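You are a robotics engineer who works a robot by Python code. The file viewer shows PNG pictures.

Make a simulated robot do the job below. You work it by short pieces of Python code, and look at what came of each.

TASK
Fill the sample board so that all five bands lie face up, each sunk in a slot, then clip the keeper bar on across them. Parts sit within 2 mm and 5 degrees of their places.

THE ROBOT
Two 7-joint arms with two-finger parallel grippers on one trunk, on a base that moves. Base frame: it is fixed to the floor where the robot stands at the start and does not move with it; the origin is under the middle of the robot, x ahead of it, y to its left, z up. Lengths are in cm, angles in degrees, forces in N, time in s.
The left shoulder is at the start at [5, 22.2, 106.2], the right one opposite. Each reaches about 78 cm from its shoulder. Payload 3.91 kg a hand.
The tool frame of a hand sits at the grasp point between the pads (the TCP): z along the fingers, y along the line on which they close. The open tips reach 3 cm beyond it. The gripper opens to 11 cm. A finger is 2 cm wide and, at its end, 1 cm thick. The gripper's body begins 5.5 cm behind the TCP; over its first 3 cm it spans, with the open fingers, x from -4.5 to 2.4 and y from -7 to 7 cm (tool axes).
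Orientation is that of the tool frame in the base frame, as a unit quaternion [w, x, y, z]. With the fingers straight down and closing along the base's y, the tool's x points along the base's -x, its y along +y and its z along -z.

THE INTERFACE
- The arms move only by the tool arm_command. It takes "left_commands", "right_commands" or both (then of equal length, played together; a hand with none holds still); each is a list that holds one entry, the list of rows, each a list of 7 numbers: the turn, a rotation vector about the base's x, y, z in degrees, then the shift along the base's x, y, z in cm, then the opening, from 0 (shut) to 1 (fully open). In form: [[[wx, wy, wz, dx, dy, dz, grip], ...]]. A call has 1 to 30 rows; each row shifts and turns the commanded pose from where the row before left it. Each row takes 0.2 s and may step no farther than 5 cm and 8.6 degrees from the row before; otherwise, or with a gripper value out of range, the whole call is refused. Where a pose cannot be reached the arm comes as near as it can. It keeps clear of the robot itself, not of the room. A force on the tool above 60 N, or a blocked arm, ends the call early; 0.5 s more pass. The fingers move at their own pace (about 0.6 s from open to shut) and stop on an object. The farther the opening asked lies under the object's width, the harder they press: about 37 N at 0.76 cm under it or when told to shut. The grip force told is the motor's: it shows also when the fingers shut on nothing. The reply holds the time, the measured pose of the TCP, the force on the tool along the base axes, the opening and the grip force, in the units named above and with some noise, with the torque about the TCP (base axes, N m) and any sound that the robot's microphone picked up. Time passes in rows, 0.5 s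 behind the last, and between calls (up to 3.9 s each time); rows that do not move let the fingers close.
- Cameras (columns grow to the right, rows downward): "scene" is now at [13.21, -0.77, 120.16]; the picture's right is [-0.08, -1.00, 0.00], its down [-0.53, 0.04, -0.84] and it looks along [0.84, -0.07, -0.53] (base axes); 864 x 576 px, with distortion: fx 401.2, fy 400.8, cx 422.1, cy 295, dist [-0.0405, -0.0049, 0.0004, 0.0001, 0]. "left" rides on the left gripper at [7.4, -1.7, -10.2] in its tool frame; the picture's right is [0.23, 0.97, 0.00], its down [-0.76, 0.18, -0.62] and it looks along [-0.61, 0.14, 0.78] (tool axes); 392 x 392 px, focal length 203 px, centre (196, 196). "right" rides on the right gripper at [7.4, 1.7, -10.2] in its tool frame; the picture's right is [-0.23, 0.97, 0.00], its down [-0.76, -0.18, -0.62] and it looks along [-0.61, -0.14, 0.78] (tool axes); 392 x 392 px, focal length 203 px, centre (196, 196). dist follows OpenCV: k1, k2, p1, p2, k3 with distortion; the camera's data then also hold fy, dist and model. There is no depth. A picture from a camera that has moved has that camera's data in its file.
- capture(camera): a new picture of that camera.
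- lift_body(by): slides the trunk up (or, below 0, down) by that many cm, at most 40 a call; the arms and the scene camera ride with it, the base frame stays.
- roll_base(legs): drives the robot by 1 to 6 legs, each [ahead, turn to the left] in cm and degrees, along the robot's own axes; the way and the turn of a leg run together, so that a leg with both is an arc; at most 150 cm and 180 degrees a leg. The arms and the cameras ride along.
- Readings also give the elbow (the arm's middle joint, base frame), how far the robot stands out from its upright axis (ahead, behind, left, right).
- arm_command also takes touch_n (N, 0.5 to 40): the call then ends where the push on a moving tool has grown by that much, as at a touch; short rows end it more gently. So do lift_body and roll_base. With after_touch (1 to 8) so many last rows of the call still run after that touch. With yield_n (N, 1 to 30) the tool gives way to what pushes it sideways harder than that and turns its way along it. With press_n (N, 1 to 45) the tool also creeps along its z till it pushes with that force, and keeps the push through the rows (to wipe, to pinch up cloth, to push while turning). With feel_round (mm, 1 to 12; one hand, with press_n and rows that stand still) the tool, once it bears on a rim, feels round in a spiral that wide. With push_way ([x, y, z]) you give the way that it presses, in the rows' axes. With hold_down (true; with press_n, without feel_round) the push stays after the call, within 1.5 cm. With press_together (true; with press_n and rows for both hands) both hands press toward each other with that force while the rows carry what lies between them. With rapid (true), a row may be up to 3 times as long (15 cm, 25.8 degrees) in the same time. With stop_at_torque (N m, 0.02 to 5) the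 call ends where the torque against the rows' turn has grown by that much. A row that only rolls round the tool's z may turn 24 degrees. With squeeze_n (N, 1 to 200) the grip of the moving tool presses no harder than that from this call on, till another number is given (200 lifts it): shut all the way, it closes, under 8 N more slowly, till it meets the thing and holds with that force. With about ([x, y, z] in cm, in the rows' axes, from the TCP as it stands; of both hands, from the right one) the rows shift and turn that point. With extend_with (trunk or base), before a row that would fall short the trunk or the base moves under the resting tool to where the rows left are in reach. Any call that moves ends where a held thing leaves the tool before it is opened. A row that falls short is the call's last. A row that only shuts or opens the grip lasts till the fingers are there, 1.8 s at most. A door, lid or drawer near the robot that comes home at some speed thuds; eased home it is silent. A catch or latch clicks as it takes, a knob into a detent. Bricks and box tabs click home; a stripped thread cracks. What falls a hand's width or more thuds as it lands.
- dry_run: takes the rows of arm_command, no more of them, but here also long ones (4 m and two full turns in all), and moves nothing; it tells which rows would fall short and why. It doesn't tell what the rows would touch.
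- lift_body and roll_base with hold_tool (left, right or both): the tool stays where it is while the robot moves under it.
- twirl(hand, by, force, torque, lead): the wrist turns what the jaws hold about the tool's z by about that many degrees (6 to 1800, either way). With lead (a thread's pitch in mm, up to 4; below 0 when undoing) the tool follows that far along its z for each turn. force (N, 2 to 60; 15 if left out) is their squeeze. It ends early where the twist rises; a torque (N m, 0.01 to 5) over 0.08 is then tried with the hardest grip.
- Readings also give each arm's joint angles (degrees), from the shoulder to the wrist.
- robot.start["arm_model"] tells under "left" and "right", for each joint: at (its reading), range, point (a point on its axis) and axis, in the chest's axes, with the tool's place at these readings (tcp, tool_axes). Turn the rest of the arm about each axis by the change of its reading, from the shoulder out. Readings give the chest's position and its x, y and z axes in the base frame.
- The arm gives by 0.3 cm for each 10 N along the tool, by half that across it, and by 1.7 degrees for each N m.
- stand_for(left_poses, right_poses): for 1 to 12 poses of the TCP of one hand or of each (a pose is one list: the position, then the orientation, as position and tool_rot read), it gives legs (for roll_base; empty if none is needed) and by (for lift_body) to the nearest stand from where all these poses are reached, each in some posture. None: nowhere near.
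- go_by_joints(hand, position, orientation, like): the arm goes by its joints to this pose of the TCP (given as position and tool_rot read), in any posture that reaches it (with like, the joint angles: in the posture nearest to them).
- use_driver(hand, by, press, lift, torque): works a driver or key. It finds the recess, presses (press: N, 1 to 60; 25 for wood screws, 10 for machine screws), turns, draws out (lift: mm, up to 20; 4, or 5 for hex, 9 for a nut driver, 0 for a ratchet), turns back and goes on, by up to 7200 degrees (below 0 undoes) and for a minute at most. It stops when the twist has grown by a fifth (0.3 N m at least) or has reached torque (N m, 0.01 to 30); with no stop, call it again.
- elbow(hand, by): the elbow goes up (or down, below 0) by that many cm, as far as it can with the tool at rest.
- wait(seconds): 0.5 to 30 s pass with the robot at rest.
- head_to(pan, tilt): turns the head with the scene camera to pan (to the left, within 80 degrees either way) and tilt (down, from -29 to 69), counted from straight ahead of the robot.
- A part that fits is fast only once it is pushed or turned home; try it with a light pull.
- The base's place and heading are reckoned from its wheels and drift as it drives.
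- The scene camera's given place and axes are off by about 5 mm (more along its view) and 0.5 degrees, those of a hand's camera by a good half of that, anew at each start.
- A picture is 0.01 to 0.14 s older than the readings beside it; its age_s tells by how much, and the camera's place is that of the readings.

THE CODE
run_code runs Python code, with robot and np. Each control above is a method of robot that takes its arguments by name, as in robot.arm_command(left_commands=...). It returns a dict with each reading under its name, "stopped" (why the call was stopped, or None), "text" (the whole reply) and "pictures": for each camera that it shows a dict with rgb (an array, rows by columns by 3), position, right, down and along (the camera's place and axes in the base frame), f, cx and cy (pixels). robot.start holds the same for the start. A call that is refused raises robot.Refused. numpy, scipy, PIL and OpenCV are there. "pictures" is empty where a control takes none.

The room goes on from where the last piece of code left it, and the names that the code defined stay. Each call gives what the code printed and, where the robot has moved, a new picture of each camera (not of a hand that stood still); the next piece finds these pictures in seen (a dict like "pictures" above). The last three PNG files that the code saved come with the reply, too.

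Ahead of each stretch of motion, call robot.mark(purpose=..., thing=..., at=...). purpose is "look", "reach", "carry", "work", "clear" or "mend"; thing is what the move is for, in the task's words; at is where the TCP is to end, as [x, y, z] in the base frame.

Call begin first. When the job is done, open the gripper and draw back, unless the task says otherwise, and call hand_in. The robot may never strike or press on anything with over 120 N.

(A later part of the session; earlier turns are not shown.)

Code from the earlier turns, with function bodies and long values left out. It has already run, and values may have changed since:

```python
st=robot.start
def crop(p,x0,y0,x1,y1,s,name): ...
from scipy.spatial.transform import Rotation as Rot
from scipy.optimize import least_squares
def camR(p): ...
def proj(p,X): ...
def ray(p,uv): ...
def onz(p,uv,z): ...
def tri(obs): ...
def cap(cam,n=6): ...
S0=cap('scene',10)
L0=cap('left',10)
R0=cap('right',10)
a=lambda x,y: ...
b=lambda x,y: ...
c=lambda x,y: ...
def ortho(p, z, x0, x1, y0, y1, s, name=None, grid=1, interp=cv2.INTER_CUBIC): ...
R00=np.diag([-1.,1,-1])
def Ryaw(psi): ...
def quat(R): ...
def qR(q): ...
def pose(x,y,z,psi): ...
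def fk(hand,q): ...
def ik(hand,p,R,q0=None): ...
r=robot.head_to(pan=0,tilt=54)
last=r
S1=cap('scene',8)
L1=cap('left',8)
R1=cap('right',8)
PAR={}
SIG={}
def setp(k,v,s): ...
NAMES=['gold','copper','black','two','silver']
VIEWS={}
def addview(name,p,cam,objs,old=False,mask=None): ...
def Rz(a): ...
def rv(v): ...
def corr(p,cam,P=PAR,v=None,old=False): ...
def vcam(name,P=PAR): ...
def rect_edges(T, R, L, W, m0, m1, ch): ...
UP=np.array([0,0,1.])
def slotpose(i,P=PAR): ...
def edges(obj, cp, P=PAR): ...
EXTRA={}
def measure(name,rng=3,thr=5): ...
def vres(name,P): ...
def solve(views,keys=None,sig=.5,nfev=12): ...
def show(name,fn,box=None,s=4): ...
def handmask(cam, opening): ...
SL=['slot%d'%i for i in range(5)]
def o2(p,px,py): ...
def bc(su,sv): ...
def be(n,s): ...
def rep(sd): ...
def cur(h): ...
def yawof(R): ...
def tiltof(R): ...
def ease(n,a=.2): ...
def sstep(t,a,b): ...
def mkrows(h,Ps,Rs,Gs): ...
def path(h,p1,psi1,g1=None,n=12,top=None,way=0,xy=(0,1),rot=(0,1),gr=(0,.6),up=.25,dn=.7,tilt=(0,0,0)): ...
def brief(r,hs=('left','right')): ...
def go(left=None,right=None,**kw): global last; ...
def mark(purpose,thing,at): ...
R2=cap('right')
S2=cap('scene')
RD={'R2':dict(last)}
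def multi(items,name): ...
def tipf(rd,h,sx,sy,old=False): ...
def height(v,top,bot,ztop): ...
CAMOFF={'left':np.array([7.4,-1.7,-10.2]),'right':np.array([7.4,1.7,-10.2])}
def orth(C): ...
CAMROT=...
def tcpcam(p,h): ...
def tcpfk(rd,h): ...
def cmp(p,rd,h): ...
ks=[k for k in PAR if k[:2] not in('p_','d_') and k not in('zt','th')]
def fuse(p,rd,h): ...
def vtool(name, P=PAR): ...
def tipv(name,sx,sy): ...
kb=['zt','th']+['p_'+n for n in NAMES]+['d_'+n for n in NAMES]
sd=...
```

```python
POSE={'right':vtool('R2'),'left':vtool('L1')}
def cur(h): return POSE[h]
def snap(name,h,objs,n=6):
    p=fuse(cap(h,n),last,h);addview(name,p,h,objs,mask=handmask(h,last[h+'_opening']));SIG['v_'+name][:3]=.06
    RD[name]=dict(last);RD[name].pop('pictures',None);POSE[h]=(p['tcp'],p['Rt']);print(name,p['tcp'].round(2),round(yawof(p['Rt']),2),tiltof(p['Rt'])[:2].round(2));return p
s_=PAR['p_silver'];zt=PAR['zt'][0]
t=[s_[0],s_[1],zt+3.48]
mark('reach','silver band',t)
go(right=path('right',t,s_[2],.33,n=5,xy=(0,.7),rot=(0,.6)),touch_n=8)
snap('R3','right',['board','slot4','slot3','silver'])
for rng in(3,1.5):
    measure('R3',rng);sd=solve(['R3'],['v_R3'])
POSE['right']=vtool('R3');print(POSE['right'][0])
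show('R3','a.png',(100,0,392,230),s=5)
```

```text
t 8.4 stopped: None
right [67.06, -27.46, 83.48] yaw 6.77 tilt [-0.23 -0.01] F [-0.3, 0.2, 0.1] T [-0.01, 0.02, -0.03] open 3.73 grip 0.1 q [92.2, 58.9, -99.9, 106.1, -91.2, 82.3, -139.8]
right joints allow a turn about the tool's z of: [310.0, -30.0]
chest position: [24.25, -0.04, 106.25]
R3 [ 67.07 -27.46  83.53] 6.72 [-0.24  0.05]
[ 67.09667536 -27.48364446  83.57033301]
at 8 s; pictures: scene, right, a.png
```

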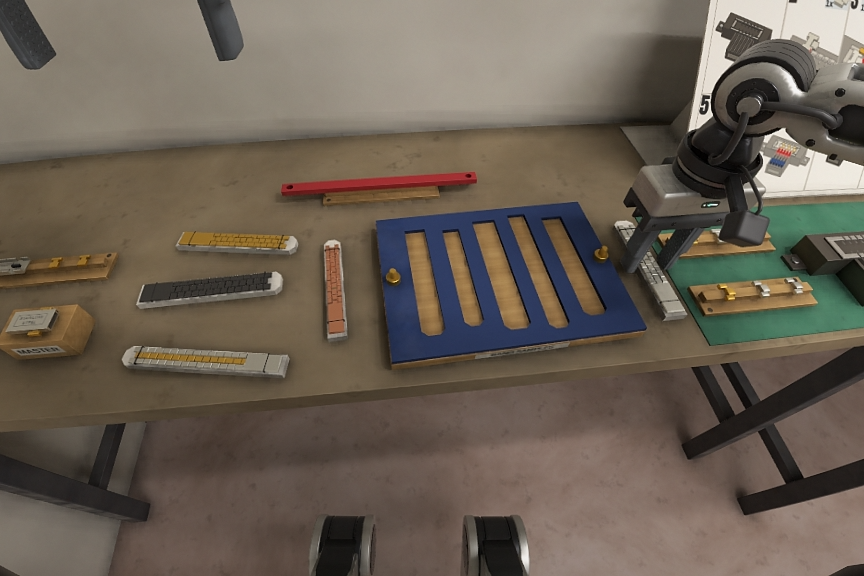

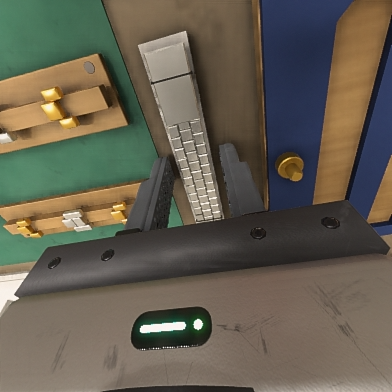

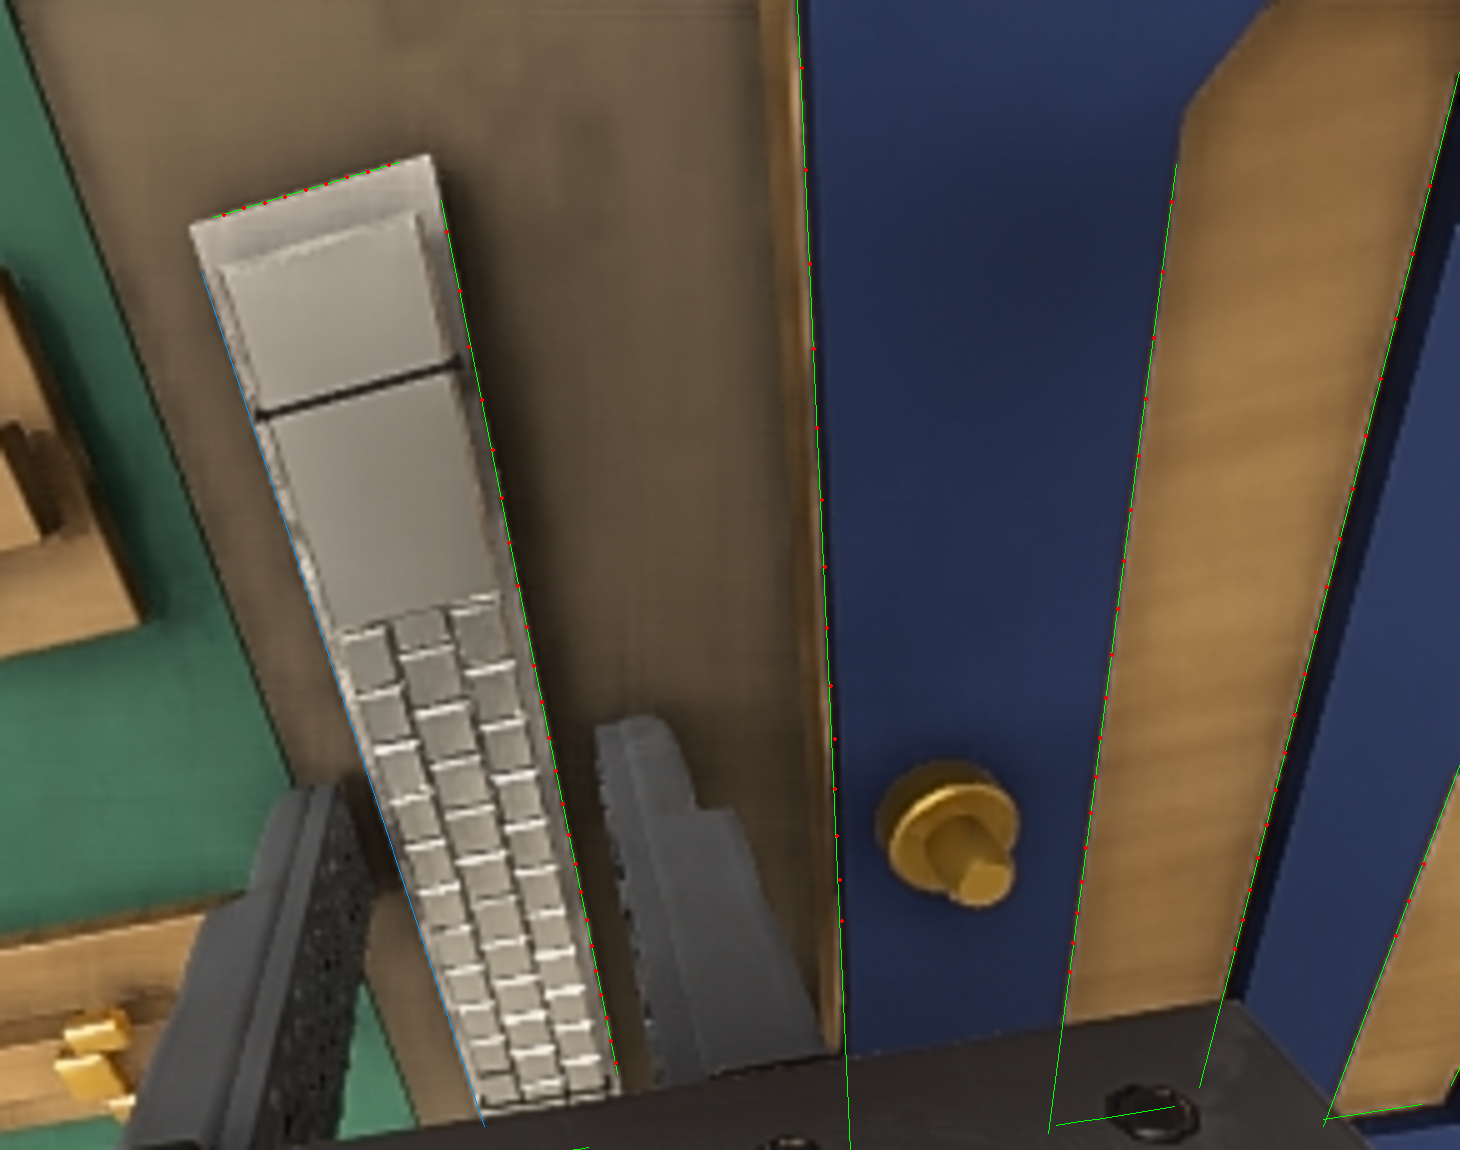

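```python
go(right=[[0,0,0,0,0,0,0]],squeeze_n=20)
snap('R4','right',['board','slot4','slot3','silver'])
HELD={}
def heldobj(view,n):
    def f(cp,P):
        t,R=vtool(view,P);h=P['h_'+n];T=t+R@h[:3];B=R@R00@Rz(h[3])@rv([h[4],h[5],0]);up=B[:,2];out={}
        for k,(A,E,nn) in rect_edges(T,B,*P['d_'+n],.4,.3,.6).items():
            tt=(cp-A)@nn/((cp-A)@up)
            if tt>0:A=A-up*P['th'][0];E=E-up*P['th'][0]
            out[k]=(A,E,nn,(0,.3,.7) if tt>{'l':-.3,'r':-.3,'s':-.55,'n':-2}[k] else None)
        return out
    EXTRA['held_'+view]=f;return 'held_'+view
def grabbed(view,n,prev):
    V=VIEWS[view];V['objs']=[o for o in V['objs'] if o!=n]
    if V['objs']:
        for rng in(3,1.5):measure(view,rng);solve([view],['v_'+view])
    t,R=vtool(prev);x,y,a=PAR['p_'+n];T=R.T@(np.array([x,y,PAR['zt'][0]+PAR['th'][0]])-t);B=R00@R.T@Rz(a)
    yw=np.degrees(np.arctan2(B[1,0],B[0,0]));e=Rot.from_matrix(Rz(-yw)@B).as_rotvec(degrees=True)
    print('before',T.round(3),round(yw,2),e.round(2))
    setp('h_'+n,[T[0],0,T[2],round(yw/180)*180,e[0],e[1]],[.1,.1,.03,.5,.2,.15])
    V['objs'].append(heldobj(view,n))
    for rng in(3,1.5):measure(view,rng);sd=solve([view],['v_'+view,'h_'+n])
    rep(sd);POSE[V['cam']]=vtool(view);print(POSE[V['cam']][0])
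grabbed('R4','silver','R3')
show('R4','a.png',(100,0,392,230),s=5)
# posts
multi([(VIEWS['R3']['p'],(270,145,310,190),12),(R2,(258,135,293,170),12),(S1,(588,240,615,268),12),(S1,(380,263,407,291),12)],'b.png')
```

```text
t 9.5 stopped: None
right [67.05, -27.45, 83.48] yaw 6.77 tilt [-0.23 -0.01] F [-0.2, 0.2, 0.0] T [0.03, 0.01, 0.01] open 2.56 grip 18.3 q [92.2, 58.9, -99.8, 106.1, -91.2, 82.3, -139.8]
left_mean force: [0.21, -0.15, 0.02]
right_mean force: [0.04, -0.08, 0.01]
right joints allow a turn about the tool's z of: [310.0, -30.0]
chest position: [24.25, -0.04, 106.25]
R4 [ 67.07 -27.45  83.53] 6.72 [-0.21  0.06]
before [ 0.126 -0.037  2.624] 0.04 [ 0.19 -0.05  0.  ]
v_R4 [-0.04   0.055 -0.053 -0.011 -0.003  0.023] +- [0.02 0.05 0.04 0.09 0.07 0.08]
h_silver [ 0.118  0.012  2.639  0.063  0.158 -0.077] +- [0.01 0.01 0.03 0.14 0.2  0.15]
[ 67.07477542 -27.49239612  83.61012868]
at 10 s; pictures: scene, right, a.png, b.png
```

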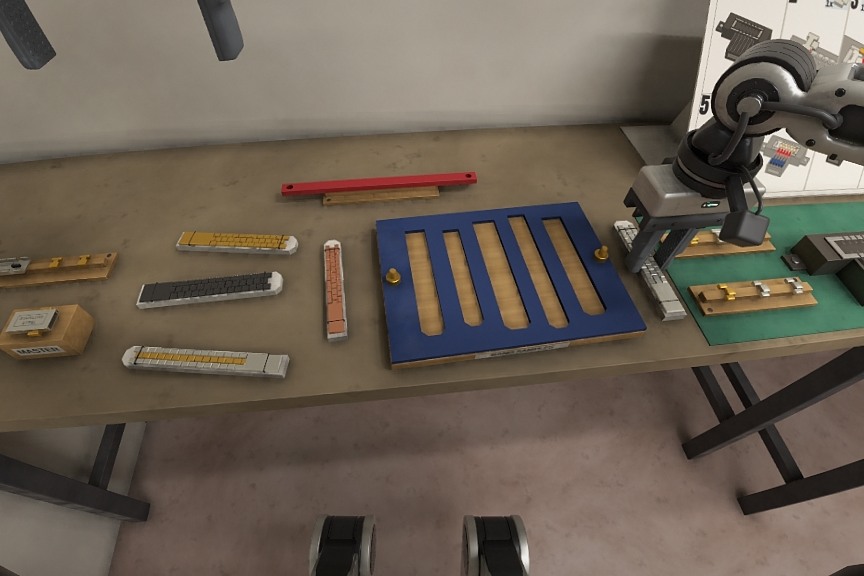

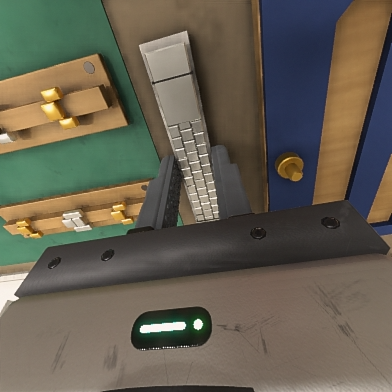

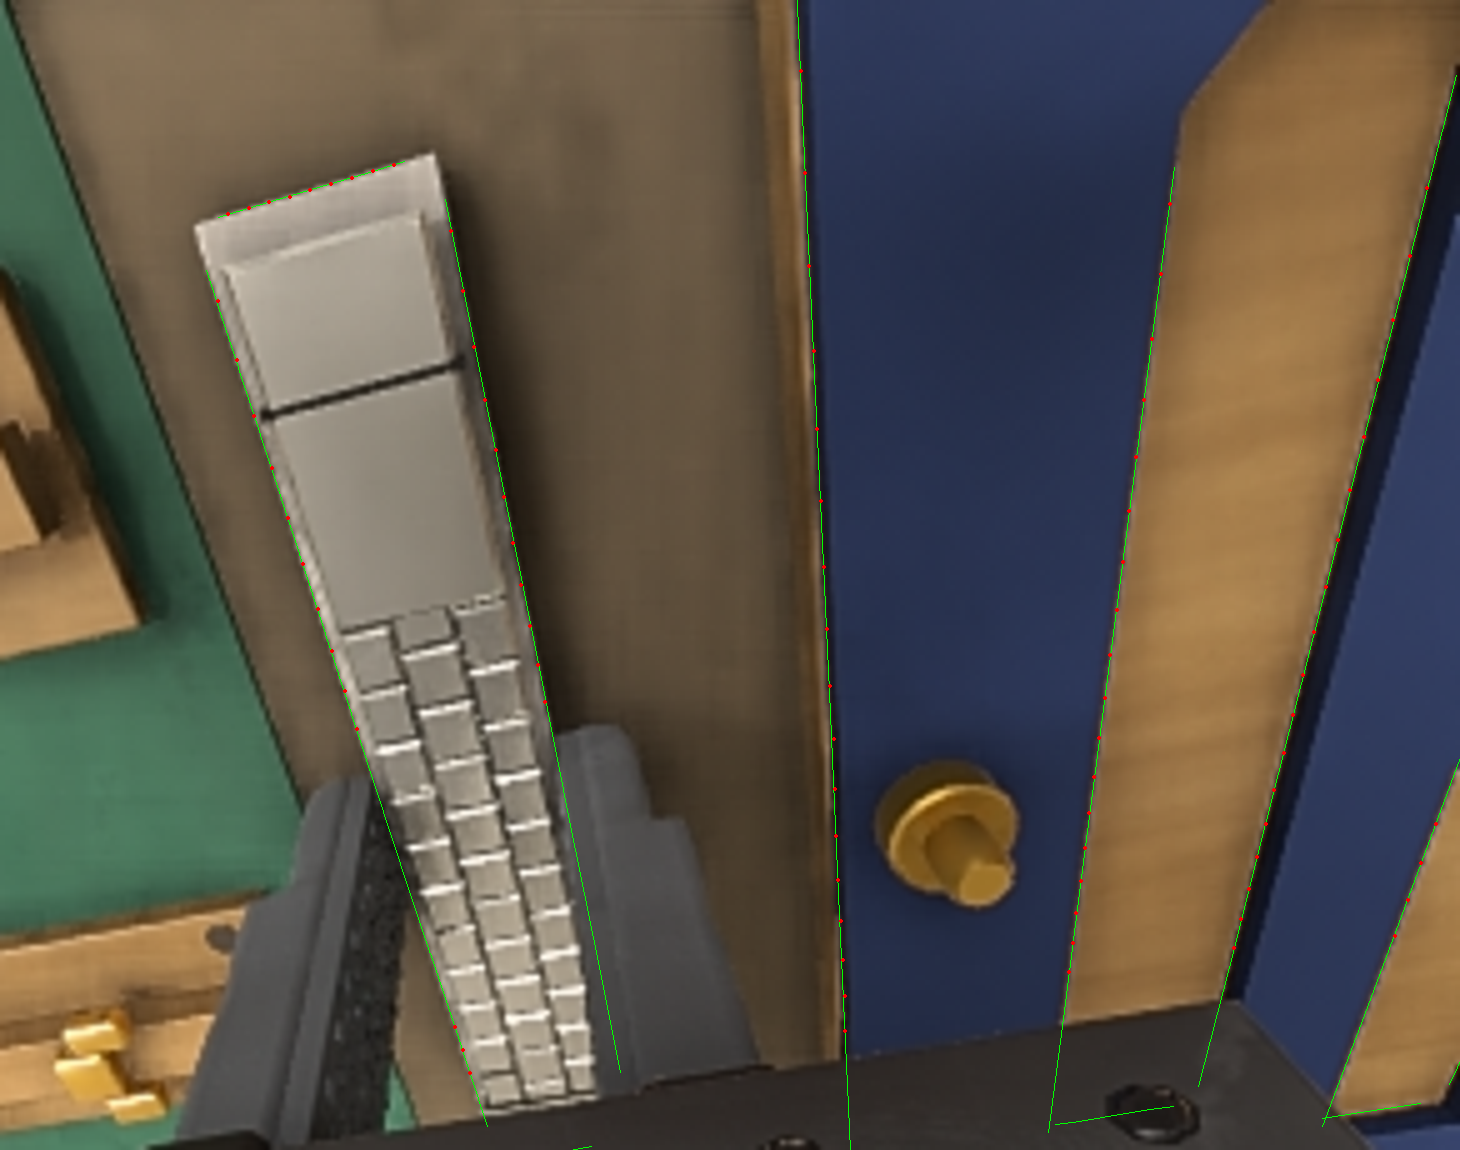

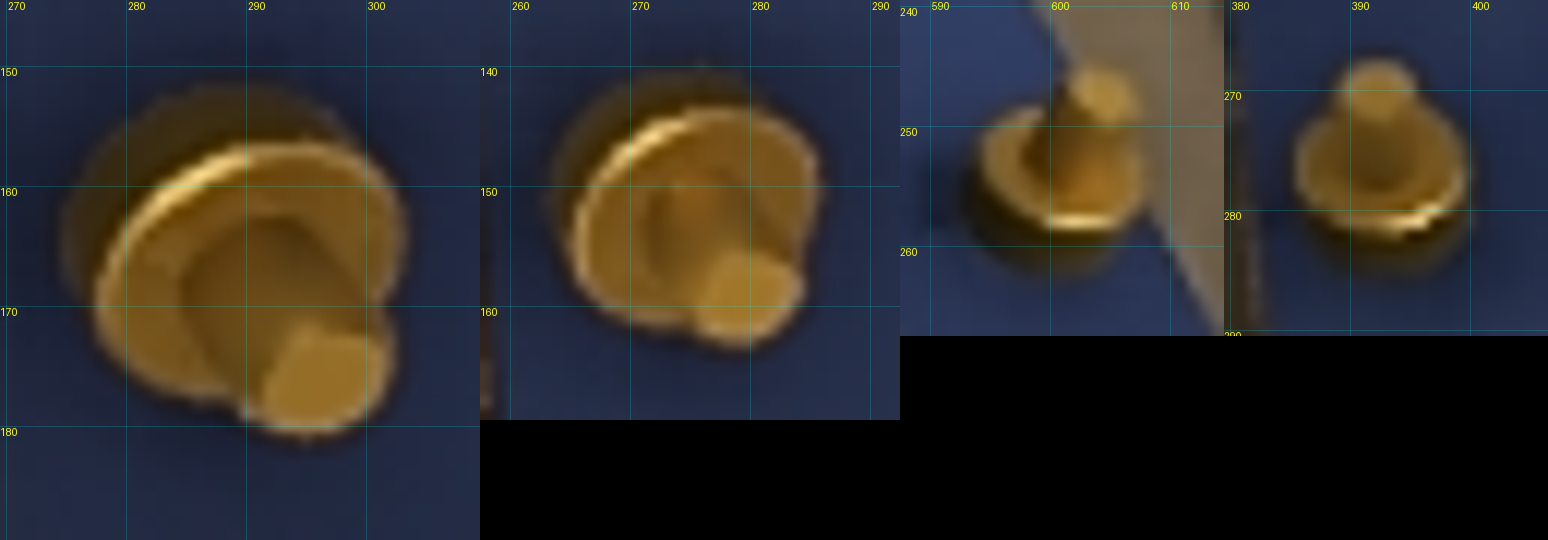

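```python
def toboard(X): return (np.atleast_2d(X)-np.r_[PAR['board'][:2],PAR['zb'][0]])@Rz(PAR['board'][2])
X,e=tri([(vcam('R3'),(296.5,176.2)),(vcam('R2'),(280,159.3)),(vcam('S1'),(604.5,247.3))]);print(toboard(X),e)
Y,e=tri([(vcam('R3'),(290.4,167)),(vcam('R2'),(275.5,152.6)),(vcam('S1'),(601,253.2))]);print(toboard(Y),e)
print(toboard(onz(vcam('R3'),[(277.4,170),(303.4,164),(284.4,169),(292,162.3)],Y[2])))
print(toboard(onz(vcam('R3'),[(291,177),(302.2,175)],X[2])))
print(toboard(onz(vcam('S1'),[(392.3,269.9)],X[2])),toboard(onz(vcam('S1'),[(392.5,276.4)],Y[2])))
# finger outline in tool frame
t,R=vtool('R4');c=vcam('R4')
for uv in[(226,148),(230,163),(237,164),(242,183)]:
    d=R.T@ray(c,uv)[0];o=R.T@(c['position']-t);print((o+d*(0.8-o[0])/d[0]).round(2))
```

```text
[[ -0.02201055 -12.14607784   1.82589742]] [array([ 0.2, -0. ]), array([-0.1,  0.1]), array([0., 0.])]
[[ -0.02361185 -12.14163872   0.76744158]] [array([0.1, 0.2]), array([0.1, 0.4]), array([0.1, 0.3])]
[[-1.26592256e-02 -1.29635016e+01  7.67441580e-01]
 [-6.25313258e-02 -1.13511130e+01  7.67441580e-01]
 [ 2.17681404e-02 -1.25217439e+01  7.67441580e-01]
 [-3.71065141e-01 -1.20609120e+01  7.67441580e-01]]
[[ -0.04573416 -12.47888955   1.82589742]
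 [ -0.02910775 -11.82969065   1.82589742]]
[[-8.66884226e-03  1.21327465e+01  1.82589742e+00]] [[-0.05615868 12.16912643  0.76744158]]
[0.8  2.42 2.58]
[0.8  2.42 0.48]
[0.8  2.81 0.21]
[ 0.8   2.76 -1.77]
at 10 s; pictures: none, as the robot has not moved
```

```python
def target(n,dz=0,P=PAR):
    i=NAMES.index(n);T,a=slotpose(i,P);h=P['h_'+n]
    R=Rz(a)@(R00@Rz(h[3])@rv([h[4],h[5],0])).T
    return T+UP*(P['th'][0]-P['depth'][0]+dz)-R@h[:3],R
t,R=target('silver',1.0);print(t,yawof(R),tiltof(R))
rows=path('right',t,yawof(R),n=30,top=88.8,way=-1,xy=(.1,.87),rot=(.1,.9),up=4/30,dn=26/30)
d=robot.dry_run(right_commands=[rows])['text'];print(d)
if d.startswith('every'):
    mark('carry','silver band',target('silver')[0])
    go(right=rows)
    snap('R5','right',['board']+SL[:4]);VIEWS['R5']['objs'].append(heldobj('R5','silver'))
    show('R5','a.png',(0,0,392,260),s=4)
```

```text
[ 66.36681806 -17.89462904  85.95858552] -171.80593439066328 [ 1.67963605e-01 -5.38742966e-02 -4.62516623e-15]
every row is in reach
t 15.8 stopped: None
right [66.3, -17.85, 85.74] yaw -171.62 tilt [0.11 0.01] F [0.0, -0.8, -1.4] T [-0.04, 0.06, 0.03] open 2.52 grip 18.0 q [97.6, 45.5, -102.1, 108.7, -87.0, 82.0, 53.8]
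right joints allow a turn about the tool's z of: [120.0, -220.0]
chest position: [24.36, -0.13, 106.25]
R5 [ 66.22 -17.91  85.71] -171.67 [0.08 0.05]
at 16 s; pictures: scene, right, a.png
```

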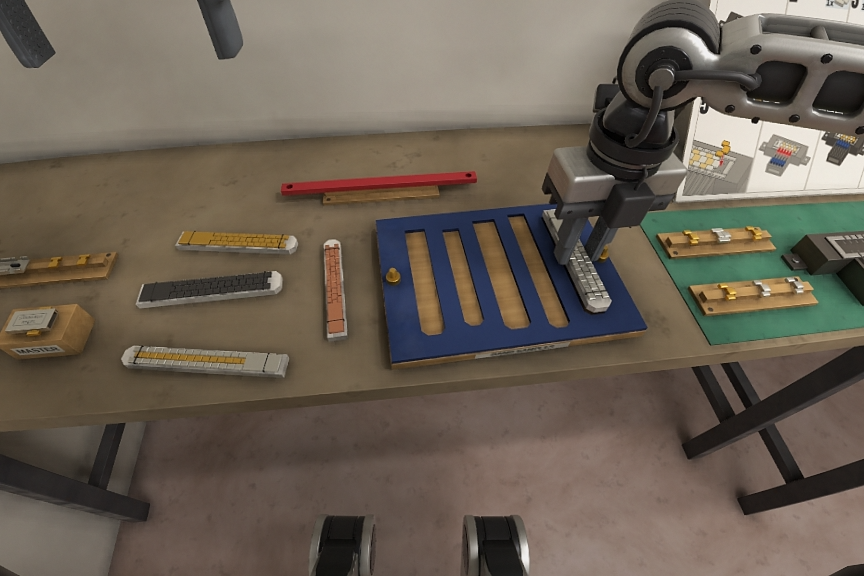

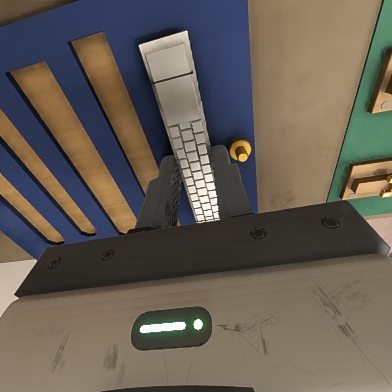

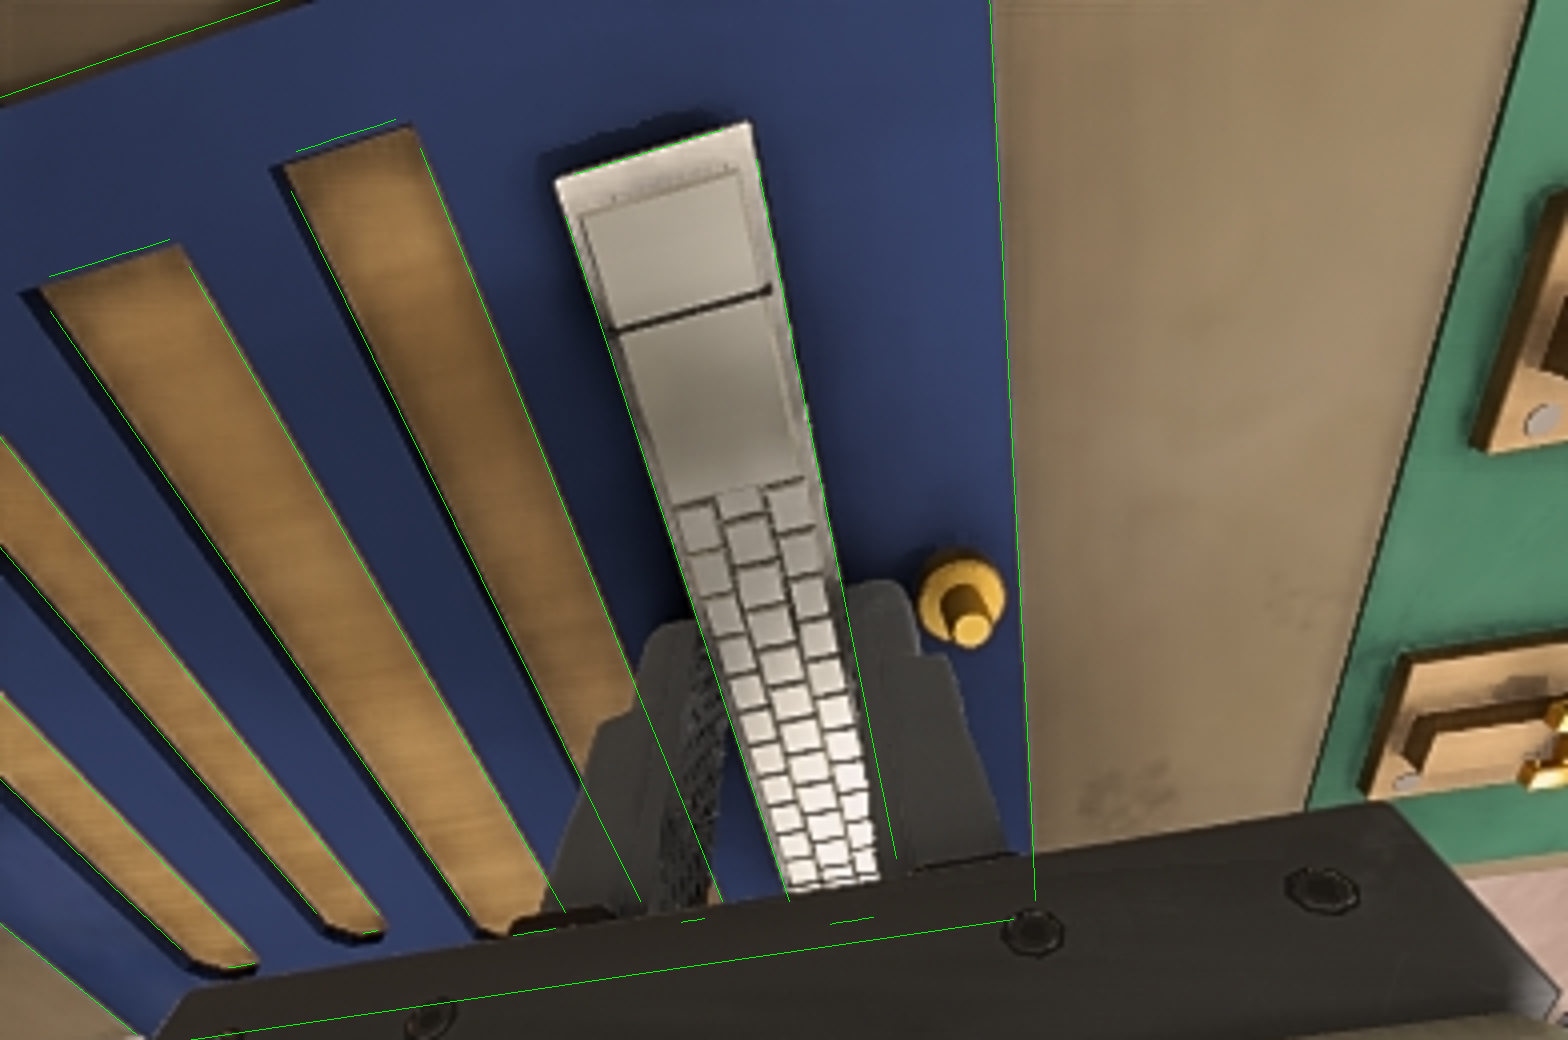

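```python
SIG['v_R5'][:3]=.08
for rng in(4,1.5):
    measure('R5',rng);sd=solve(['R5'],['v_R5','h_silver'])
rep(sd)
def err(view,n):
    t,R=vtool(view);T,Rt=target(n);d=(T-t);w=Rot.from_matrix(Rt@R.T).as_rotvec(degrees=True)
    print('to go',d.round(3),'board axes',(d@Rz(PAR['board'][2])).round(3),'turn',w.round(2));return d,w
err('R5','silver')
# global refinement; far views use the board only
for v in ['S1','L1','R1']:
    VIEWS[v]['objs']=['board']+SL;measure(v,1.5)
for v in VIEWS:
    if v[0]!='S':SIG['v_'+v][:3]=.07
ks=[k for k in PAR if (k[:2] not in('p_','d_') or 'silver' in k)]
sd=solve(list(VIEWS),ks);rep(sd)
for v in VIEWS:print(v,np.median(np.abs(vres(v,PAR))).round(3))
err('R5','silver')
S3=cap('scene');addview('S3',S3,'scene',['board']+SL[:3]);measure('S3',3);solve(['S3'],['v_S3']);measure('S3',1.5);rep(solve(['S3'],['v_S3']))
VIEWS['S3']['objs']+=['held_R5','slot4']
show('S3','b.png',(520,195,640,330),s=8);VIEWS['S3']['objs']=['board']+SL[:3]
show('R5','a.png',(0,0,300,260),s=4)
```

```text
v_R5 [-0.038 -0.021 -0.115  0.031  0.038 -0.047] +- [0.02 0.02 0.01 0.06 0.06 0.06]
h_silver [ 0.124  0.014  2.623 -0.01   0.19  -0.057] +- [0.01 0.01 0.03 0.13 0.2  0.15]
to go [ 0.047 -0.004 -0.841] board axes [ 0.046 -0.01  -0.841] turn [ 0.12 -0.05 -0.12]
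c_scene [-0.166 -0.29  -0.047 -0.063  0.292 -0.421] +- [0.1  0.08 0.1  0.08 0.12 0.11]
c_left [ 0.01  -0.208  0.407 -0.102  0.137  0.392] +- [0.13 0.16 0.15 0.16 0.15 0.16]
c_right [ 0.063  0.245 -0.303 -0.034  0.011 -0.17 ] +- [0.03 0.04 0.06 0.08 0.1  0.11]
board [65.205 -9.201  8.257] +- [0.05 0.04 0.12]
zb [81.905] +- [0.07]
zt [80.197] +- [0.07]
depth [0.459] +- [0.01]
th [0.848] +- [0.02]
bdim [19.697 26.681] +- [0.04 0.06]
sv [ 8.785  4.397  0.012 -4.372 -8.763] +- [0.02 0.01 0.01 0.01 0.02]
su [-0.033 -0.025 -0.024 -0.026 -0.017] +- [0.02 0.02 0.01 0.01 0.02]
sL [14.989 13.997 15.999 16.99  15.008] +- [0.05 0.04 0.04 0.04 0.05]
sW [2.451 2.064 2.867 2.268 2.664] +- [0.01 0.01 0.01 0.01 0.01]
p_silver [ 66.902 -27.536   6.788] +- [0.05 0.04 0.15]
d_silver [14.921  2.599] +- [0.07 0.01]
base0 [ 0.024 -0.001 -0.082] +- [0.08 0.12 0.1 ]
v_S1 [-0.002 -0.008 -0.004  0.014  0.004 -0.018] +- [0.03 0.03 0.03 0.07 0.07 0.07]
v_L1 [-0.018  0.004  0.021 -0.04  -0.004  0.05 ] +- [0.06 0.06 0.06 0.09 0.08 0.09]
v_R1 [-0.009 -0.071 -0.014  0.063 -0.039 -0.03 ] +- [0.05 0.05 0.05 0.08 0.07 0.07]
v_S0 [ 0.003  0.008  0.003 -0.03   0.013  0.023] +- [0.04 0.04 0.04 0.07 0.08 0.08]
v_L0 [ 0.019 -0.015 -0.012  0.028  0.019 -0.007] +- [0.06 0.06 0.07 0.09 0.08 0.09]
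v_R0 [ 0.     0.017  0.027 -0.025 -0.006  0.024] +- [0.06 0.06 0.06 0.08 0.08 0.09]
v_R2 [ 0.008 -0.005 -0.007 -0.015  0.    -0.019] +- [0.04 0.04 0.04 0.08 0.07 0.08]
tip [0.959 0.083 3.003] +- [0.02 0.02 0.04]
v_S2 [-0.002 -0.002  0.001  0.014 -0.005 -0.021] +- [0.03 0.03 0.03 0.07 0.07 0.07]
v_R3 [-0.018  0.002 -0.012 -0.003  0.01   0.011] +- [0.04 0.04 0.04 0.09 0.08 0.08]
v_R4 [-0.023  0.026 -0.023 -0.001 -0.01   0.014] +- [0.04 0.06 0.05 0.09 0.08 0.08]
h_silver [ 0.164  0.009  2.618  0.022  0.198 -0.046] +- [0.04 0.02 0.03 0.16 0.2  0.15]
v_R5 [-0.033 -0.003 -0.05   0.012  0.003 -0.032] +- [0.04 0.05 0.05 0.08 0.08 0.07]
S1 0.086
L1 0.094
R1 0.09
S0 0.076
L0 0.167
R0 0.111
R2 0.046
S2 0.081
R3 0.073
R4 0.073
R5 0.07
to go [ 0.025 -0.016 -0.835] board axes [ 0.023 -0.019 -0.835] turn [ 0.11 -0.05 -0.12]
v_S3 [ 0.003 -0.002  0.005  0.014 -0.007 -0.027] +- [0.03 0.03 0.02 0.04 0.04 0.04]
at 16 s; pictures: b.png, a.png
```

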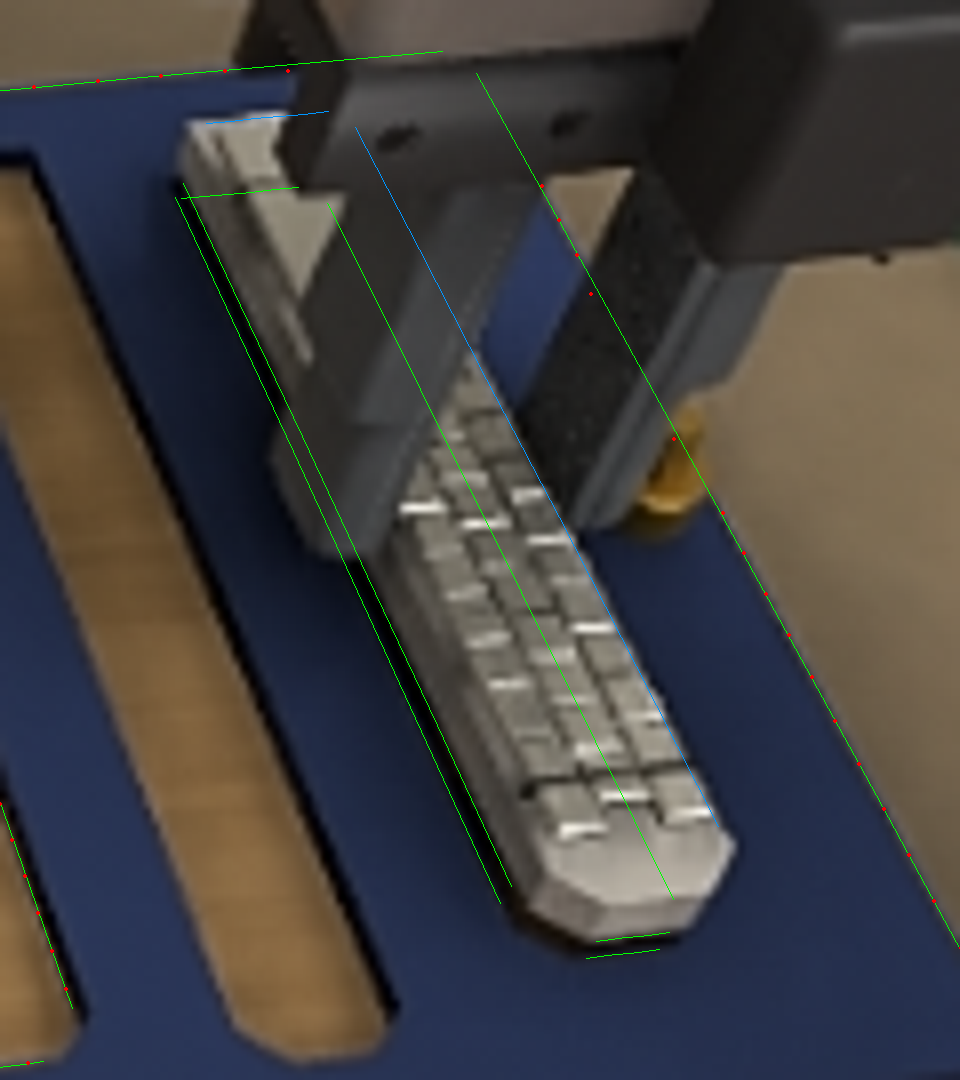

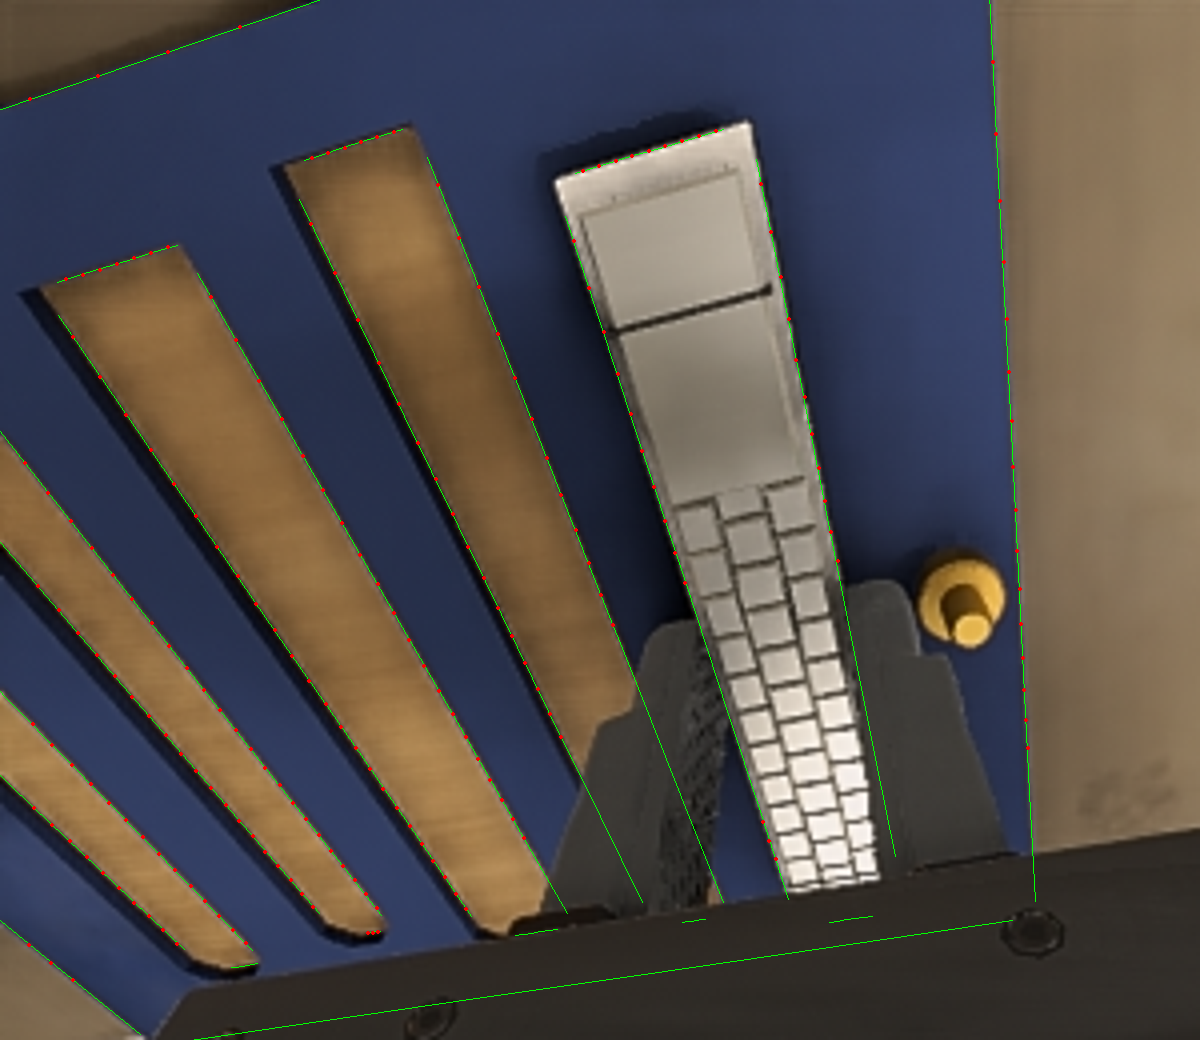

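```python
def lower(h,view,n,extra=.15,touch=5):
    d,w=err(view,n);N=6;rows=[]
    for i in range(N):
        k=[.7,.3,0,0,0,0][i];rows.append([float(x) for x in (*(w*k),d[0]*k,d[1]*k,(d[2]-extra)/N,0)])
    return go(**{h:rows},touch_n=touch)
def look(view,h,n,objs,pic='a.png'):
    snap(view,h,list(objs));SIG['v_'+view][:3]=.1;VIEWS[view]['objs'].append(heldobj(view,n))
    for rng in(4,1.5):
        measure(view,rng);sd=solve([view],['v_'+view,'h_'+n])
    rep(sd);POSE[h]=vtool(view);print('fit',np.median(np.abs(vres(view,PAR))).round(3));show(view,pic,(0,0,392,260),s=3);return err(view,n)
lower('right','R5','silver')
look('R6','right','silver',['board']+SL[:4])
```

```text
to go [ 0.025 -0.016 -0.835] board axes [ 0.023 -0.019 -0.835] turn [ 0.11 -0.05 -0.12]
t 17.9 stopped: stopped in row 6 (right hand): the force on the tool changed by as much as was asked; the commanded pose now lies on the row's line, as far along as the tool got
right [66.4, -18.0, 85.14] yaw -171.62 tilt [ 0.12 -0.11] F [-1.0, -0.5, 0.9] T [0.0, -0.07, -0.03] open 2.52 grip 18.2 q [96.8, 45.3, -102.3, 108.6, -87.9, 81.2, 54.0]
right joints allow a turn about the tool's z of: [120.0, -220.0]
chest position: [24.34, -0.12, 106.25]
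stopped in row 6 (right hand): the force on the tool changed by as much as was asked; the commanded pose now lies on the row's line, as far along as the tool got
R6 [ 66.36 -17.94  85.16] -171.69 [ 0.1 -0.1]
v_R6 [-0.107  0.004  0.089  0.009  0.032 -0.041] +- [0.02 0.02 0.01 0.07 0.06 0.06]
h_silver [ 1.610e-01  1.200e-02  2.603e+00  1.350e-01  2.280e-01 -2.000e-03] +- [0.01 0.01 0.03 0.14 0.2  0.15]
fit 0.007
to go [-0.024 -0.064 -0.201] board axes [-0.033 -0.06  -0.201] turn [ 0.12  0.13 -0.24]
at 18 s; pictures: scene, right, a.png
```

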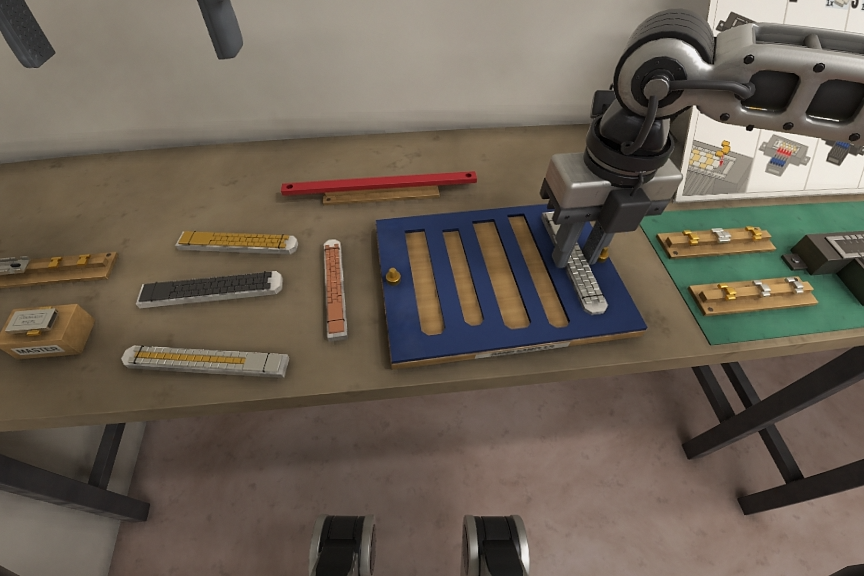

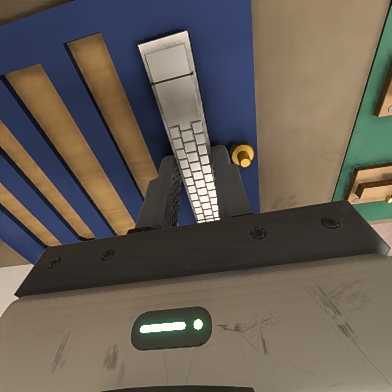

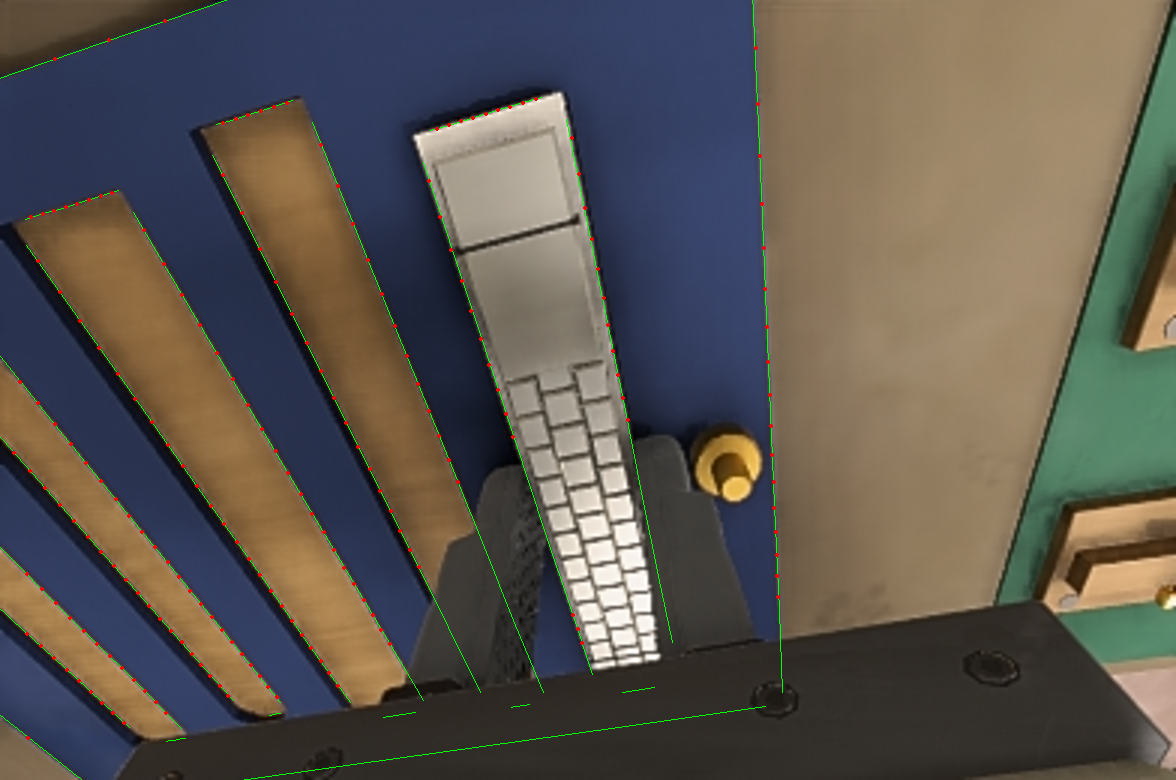

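```python
w=robot.wait(seconds=0.5);print(w['text'])
S4=cap('scene',10);addview('S4',S4,'scene',['board']+SL[:3]);measure('S4',3);solve(['S4'],['v_S4']);measure('S4',1.5);rep(solve(['S4'],['v_S4']))
multi([(S1,(572,280,620,325),11),(S3,(572,280,620,325),11),(S4,(572,280,620,325),11)],'a.png')
multi([(S1,(533,200,581,275),11),(S3,(533,200,581,275),11),(S4,(533,200,581,275),11)],'b.png')
for v in ['R4','R5','R6']:print(v,tcpfk({**RD[v],'chest position':[24.25,-.04,106.25]},'right')[0].round(3),vtool(v)[0].round(3))
```

```text
time: 18.4
left_position: [61.01, 17.03, 109.91]
left_tool_rot: [-0.001, 0.002, 1.0, 0.0]
left_wrist_force: [-0.6, 0.7, -0.2]
left_mean force: [-0.19, 0.0, 0.1]
left_ft_torque: [-0.01, -0.02, 0.03]
left_opening: 11.01
left_grasp_force: 0.1
left_joint angles: [113.3, 42.5, -73.7, 104.1, -63.2, 115.2, -109.6]
left_elbow: [50.38, 40.62, 116.16]
right_position: [66.4, -18.0, 85.15]
right_tool_rot: [-0.001, 0.997, 0.073, 0.001]
right_wrist_force: [-1.0, -0.5, 0.0]
right_mean force: [-0.46, 0.33, 0.87]
right_ft_torque: [0.02, -0.02, 0.03]
right_opening: 2.52
right_grasp_force: 18.4
right_joint angles: [96.8, 45.3, -102.3, 108.6, -87.8, 81.3, 54.0]
right_elbow: [51.42, -42.4, 108.47]
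trunk travel left (down, up): [-30.3, 17.9]
robot x, y, heading: [24.25, -0.08, -0.3]
stands out: [52.3, 29.3, 47.7, 48.5]
chest position: [24.34, -0.13, 106.25]
chest axes: [[1.0, -0.0049, 0.0001], [0.0049, 1.0, 0.0], [-0.0001, 0.0, 1.0]]
head pan, tilt: [-0.1, 54.1]
v_S4 [-0.001 -0.004  0.003  0.015 -0.008 -0.021] +- [0.03 0.03 0.02 0.04 0.04 0.04]
R4 [ 67.008 -27.457  83.559] [ 67.07  -27.476  83.567]
R5 [ 66.228 -17.939  85.867] [ 66.257 -17.883  85.746]
R6 [ 66.311 -17.811  85.257] [ 66.311 -17.831  85.097]
at 18 s; pictures: scene, a.png, b.png
```

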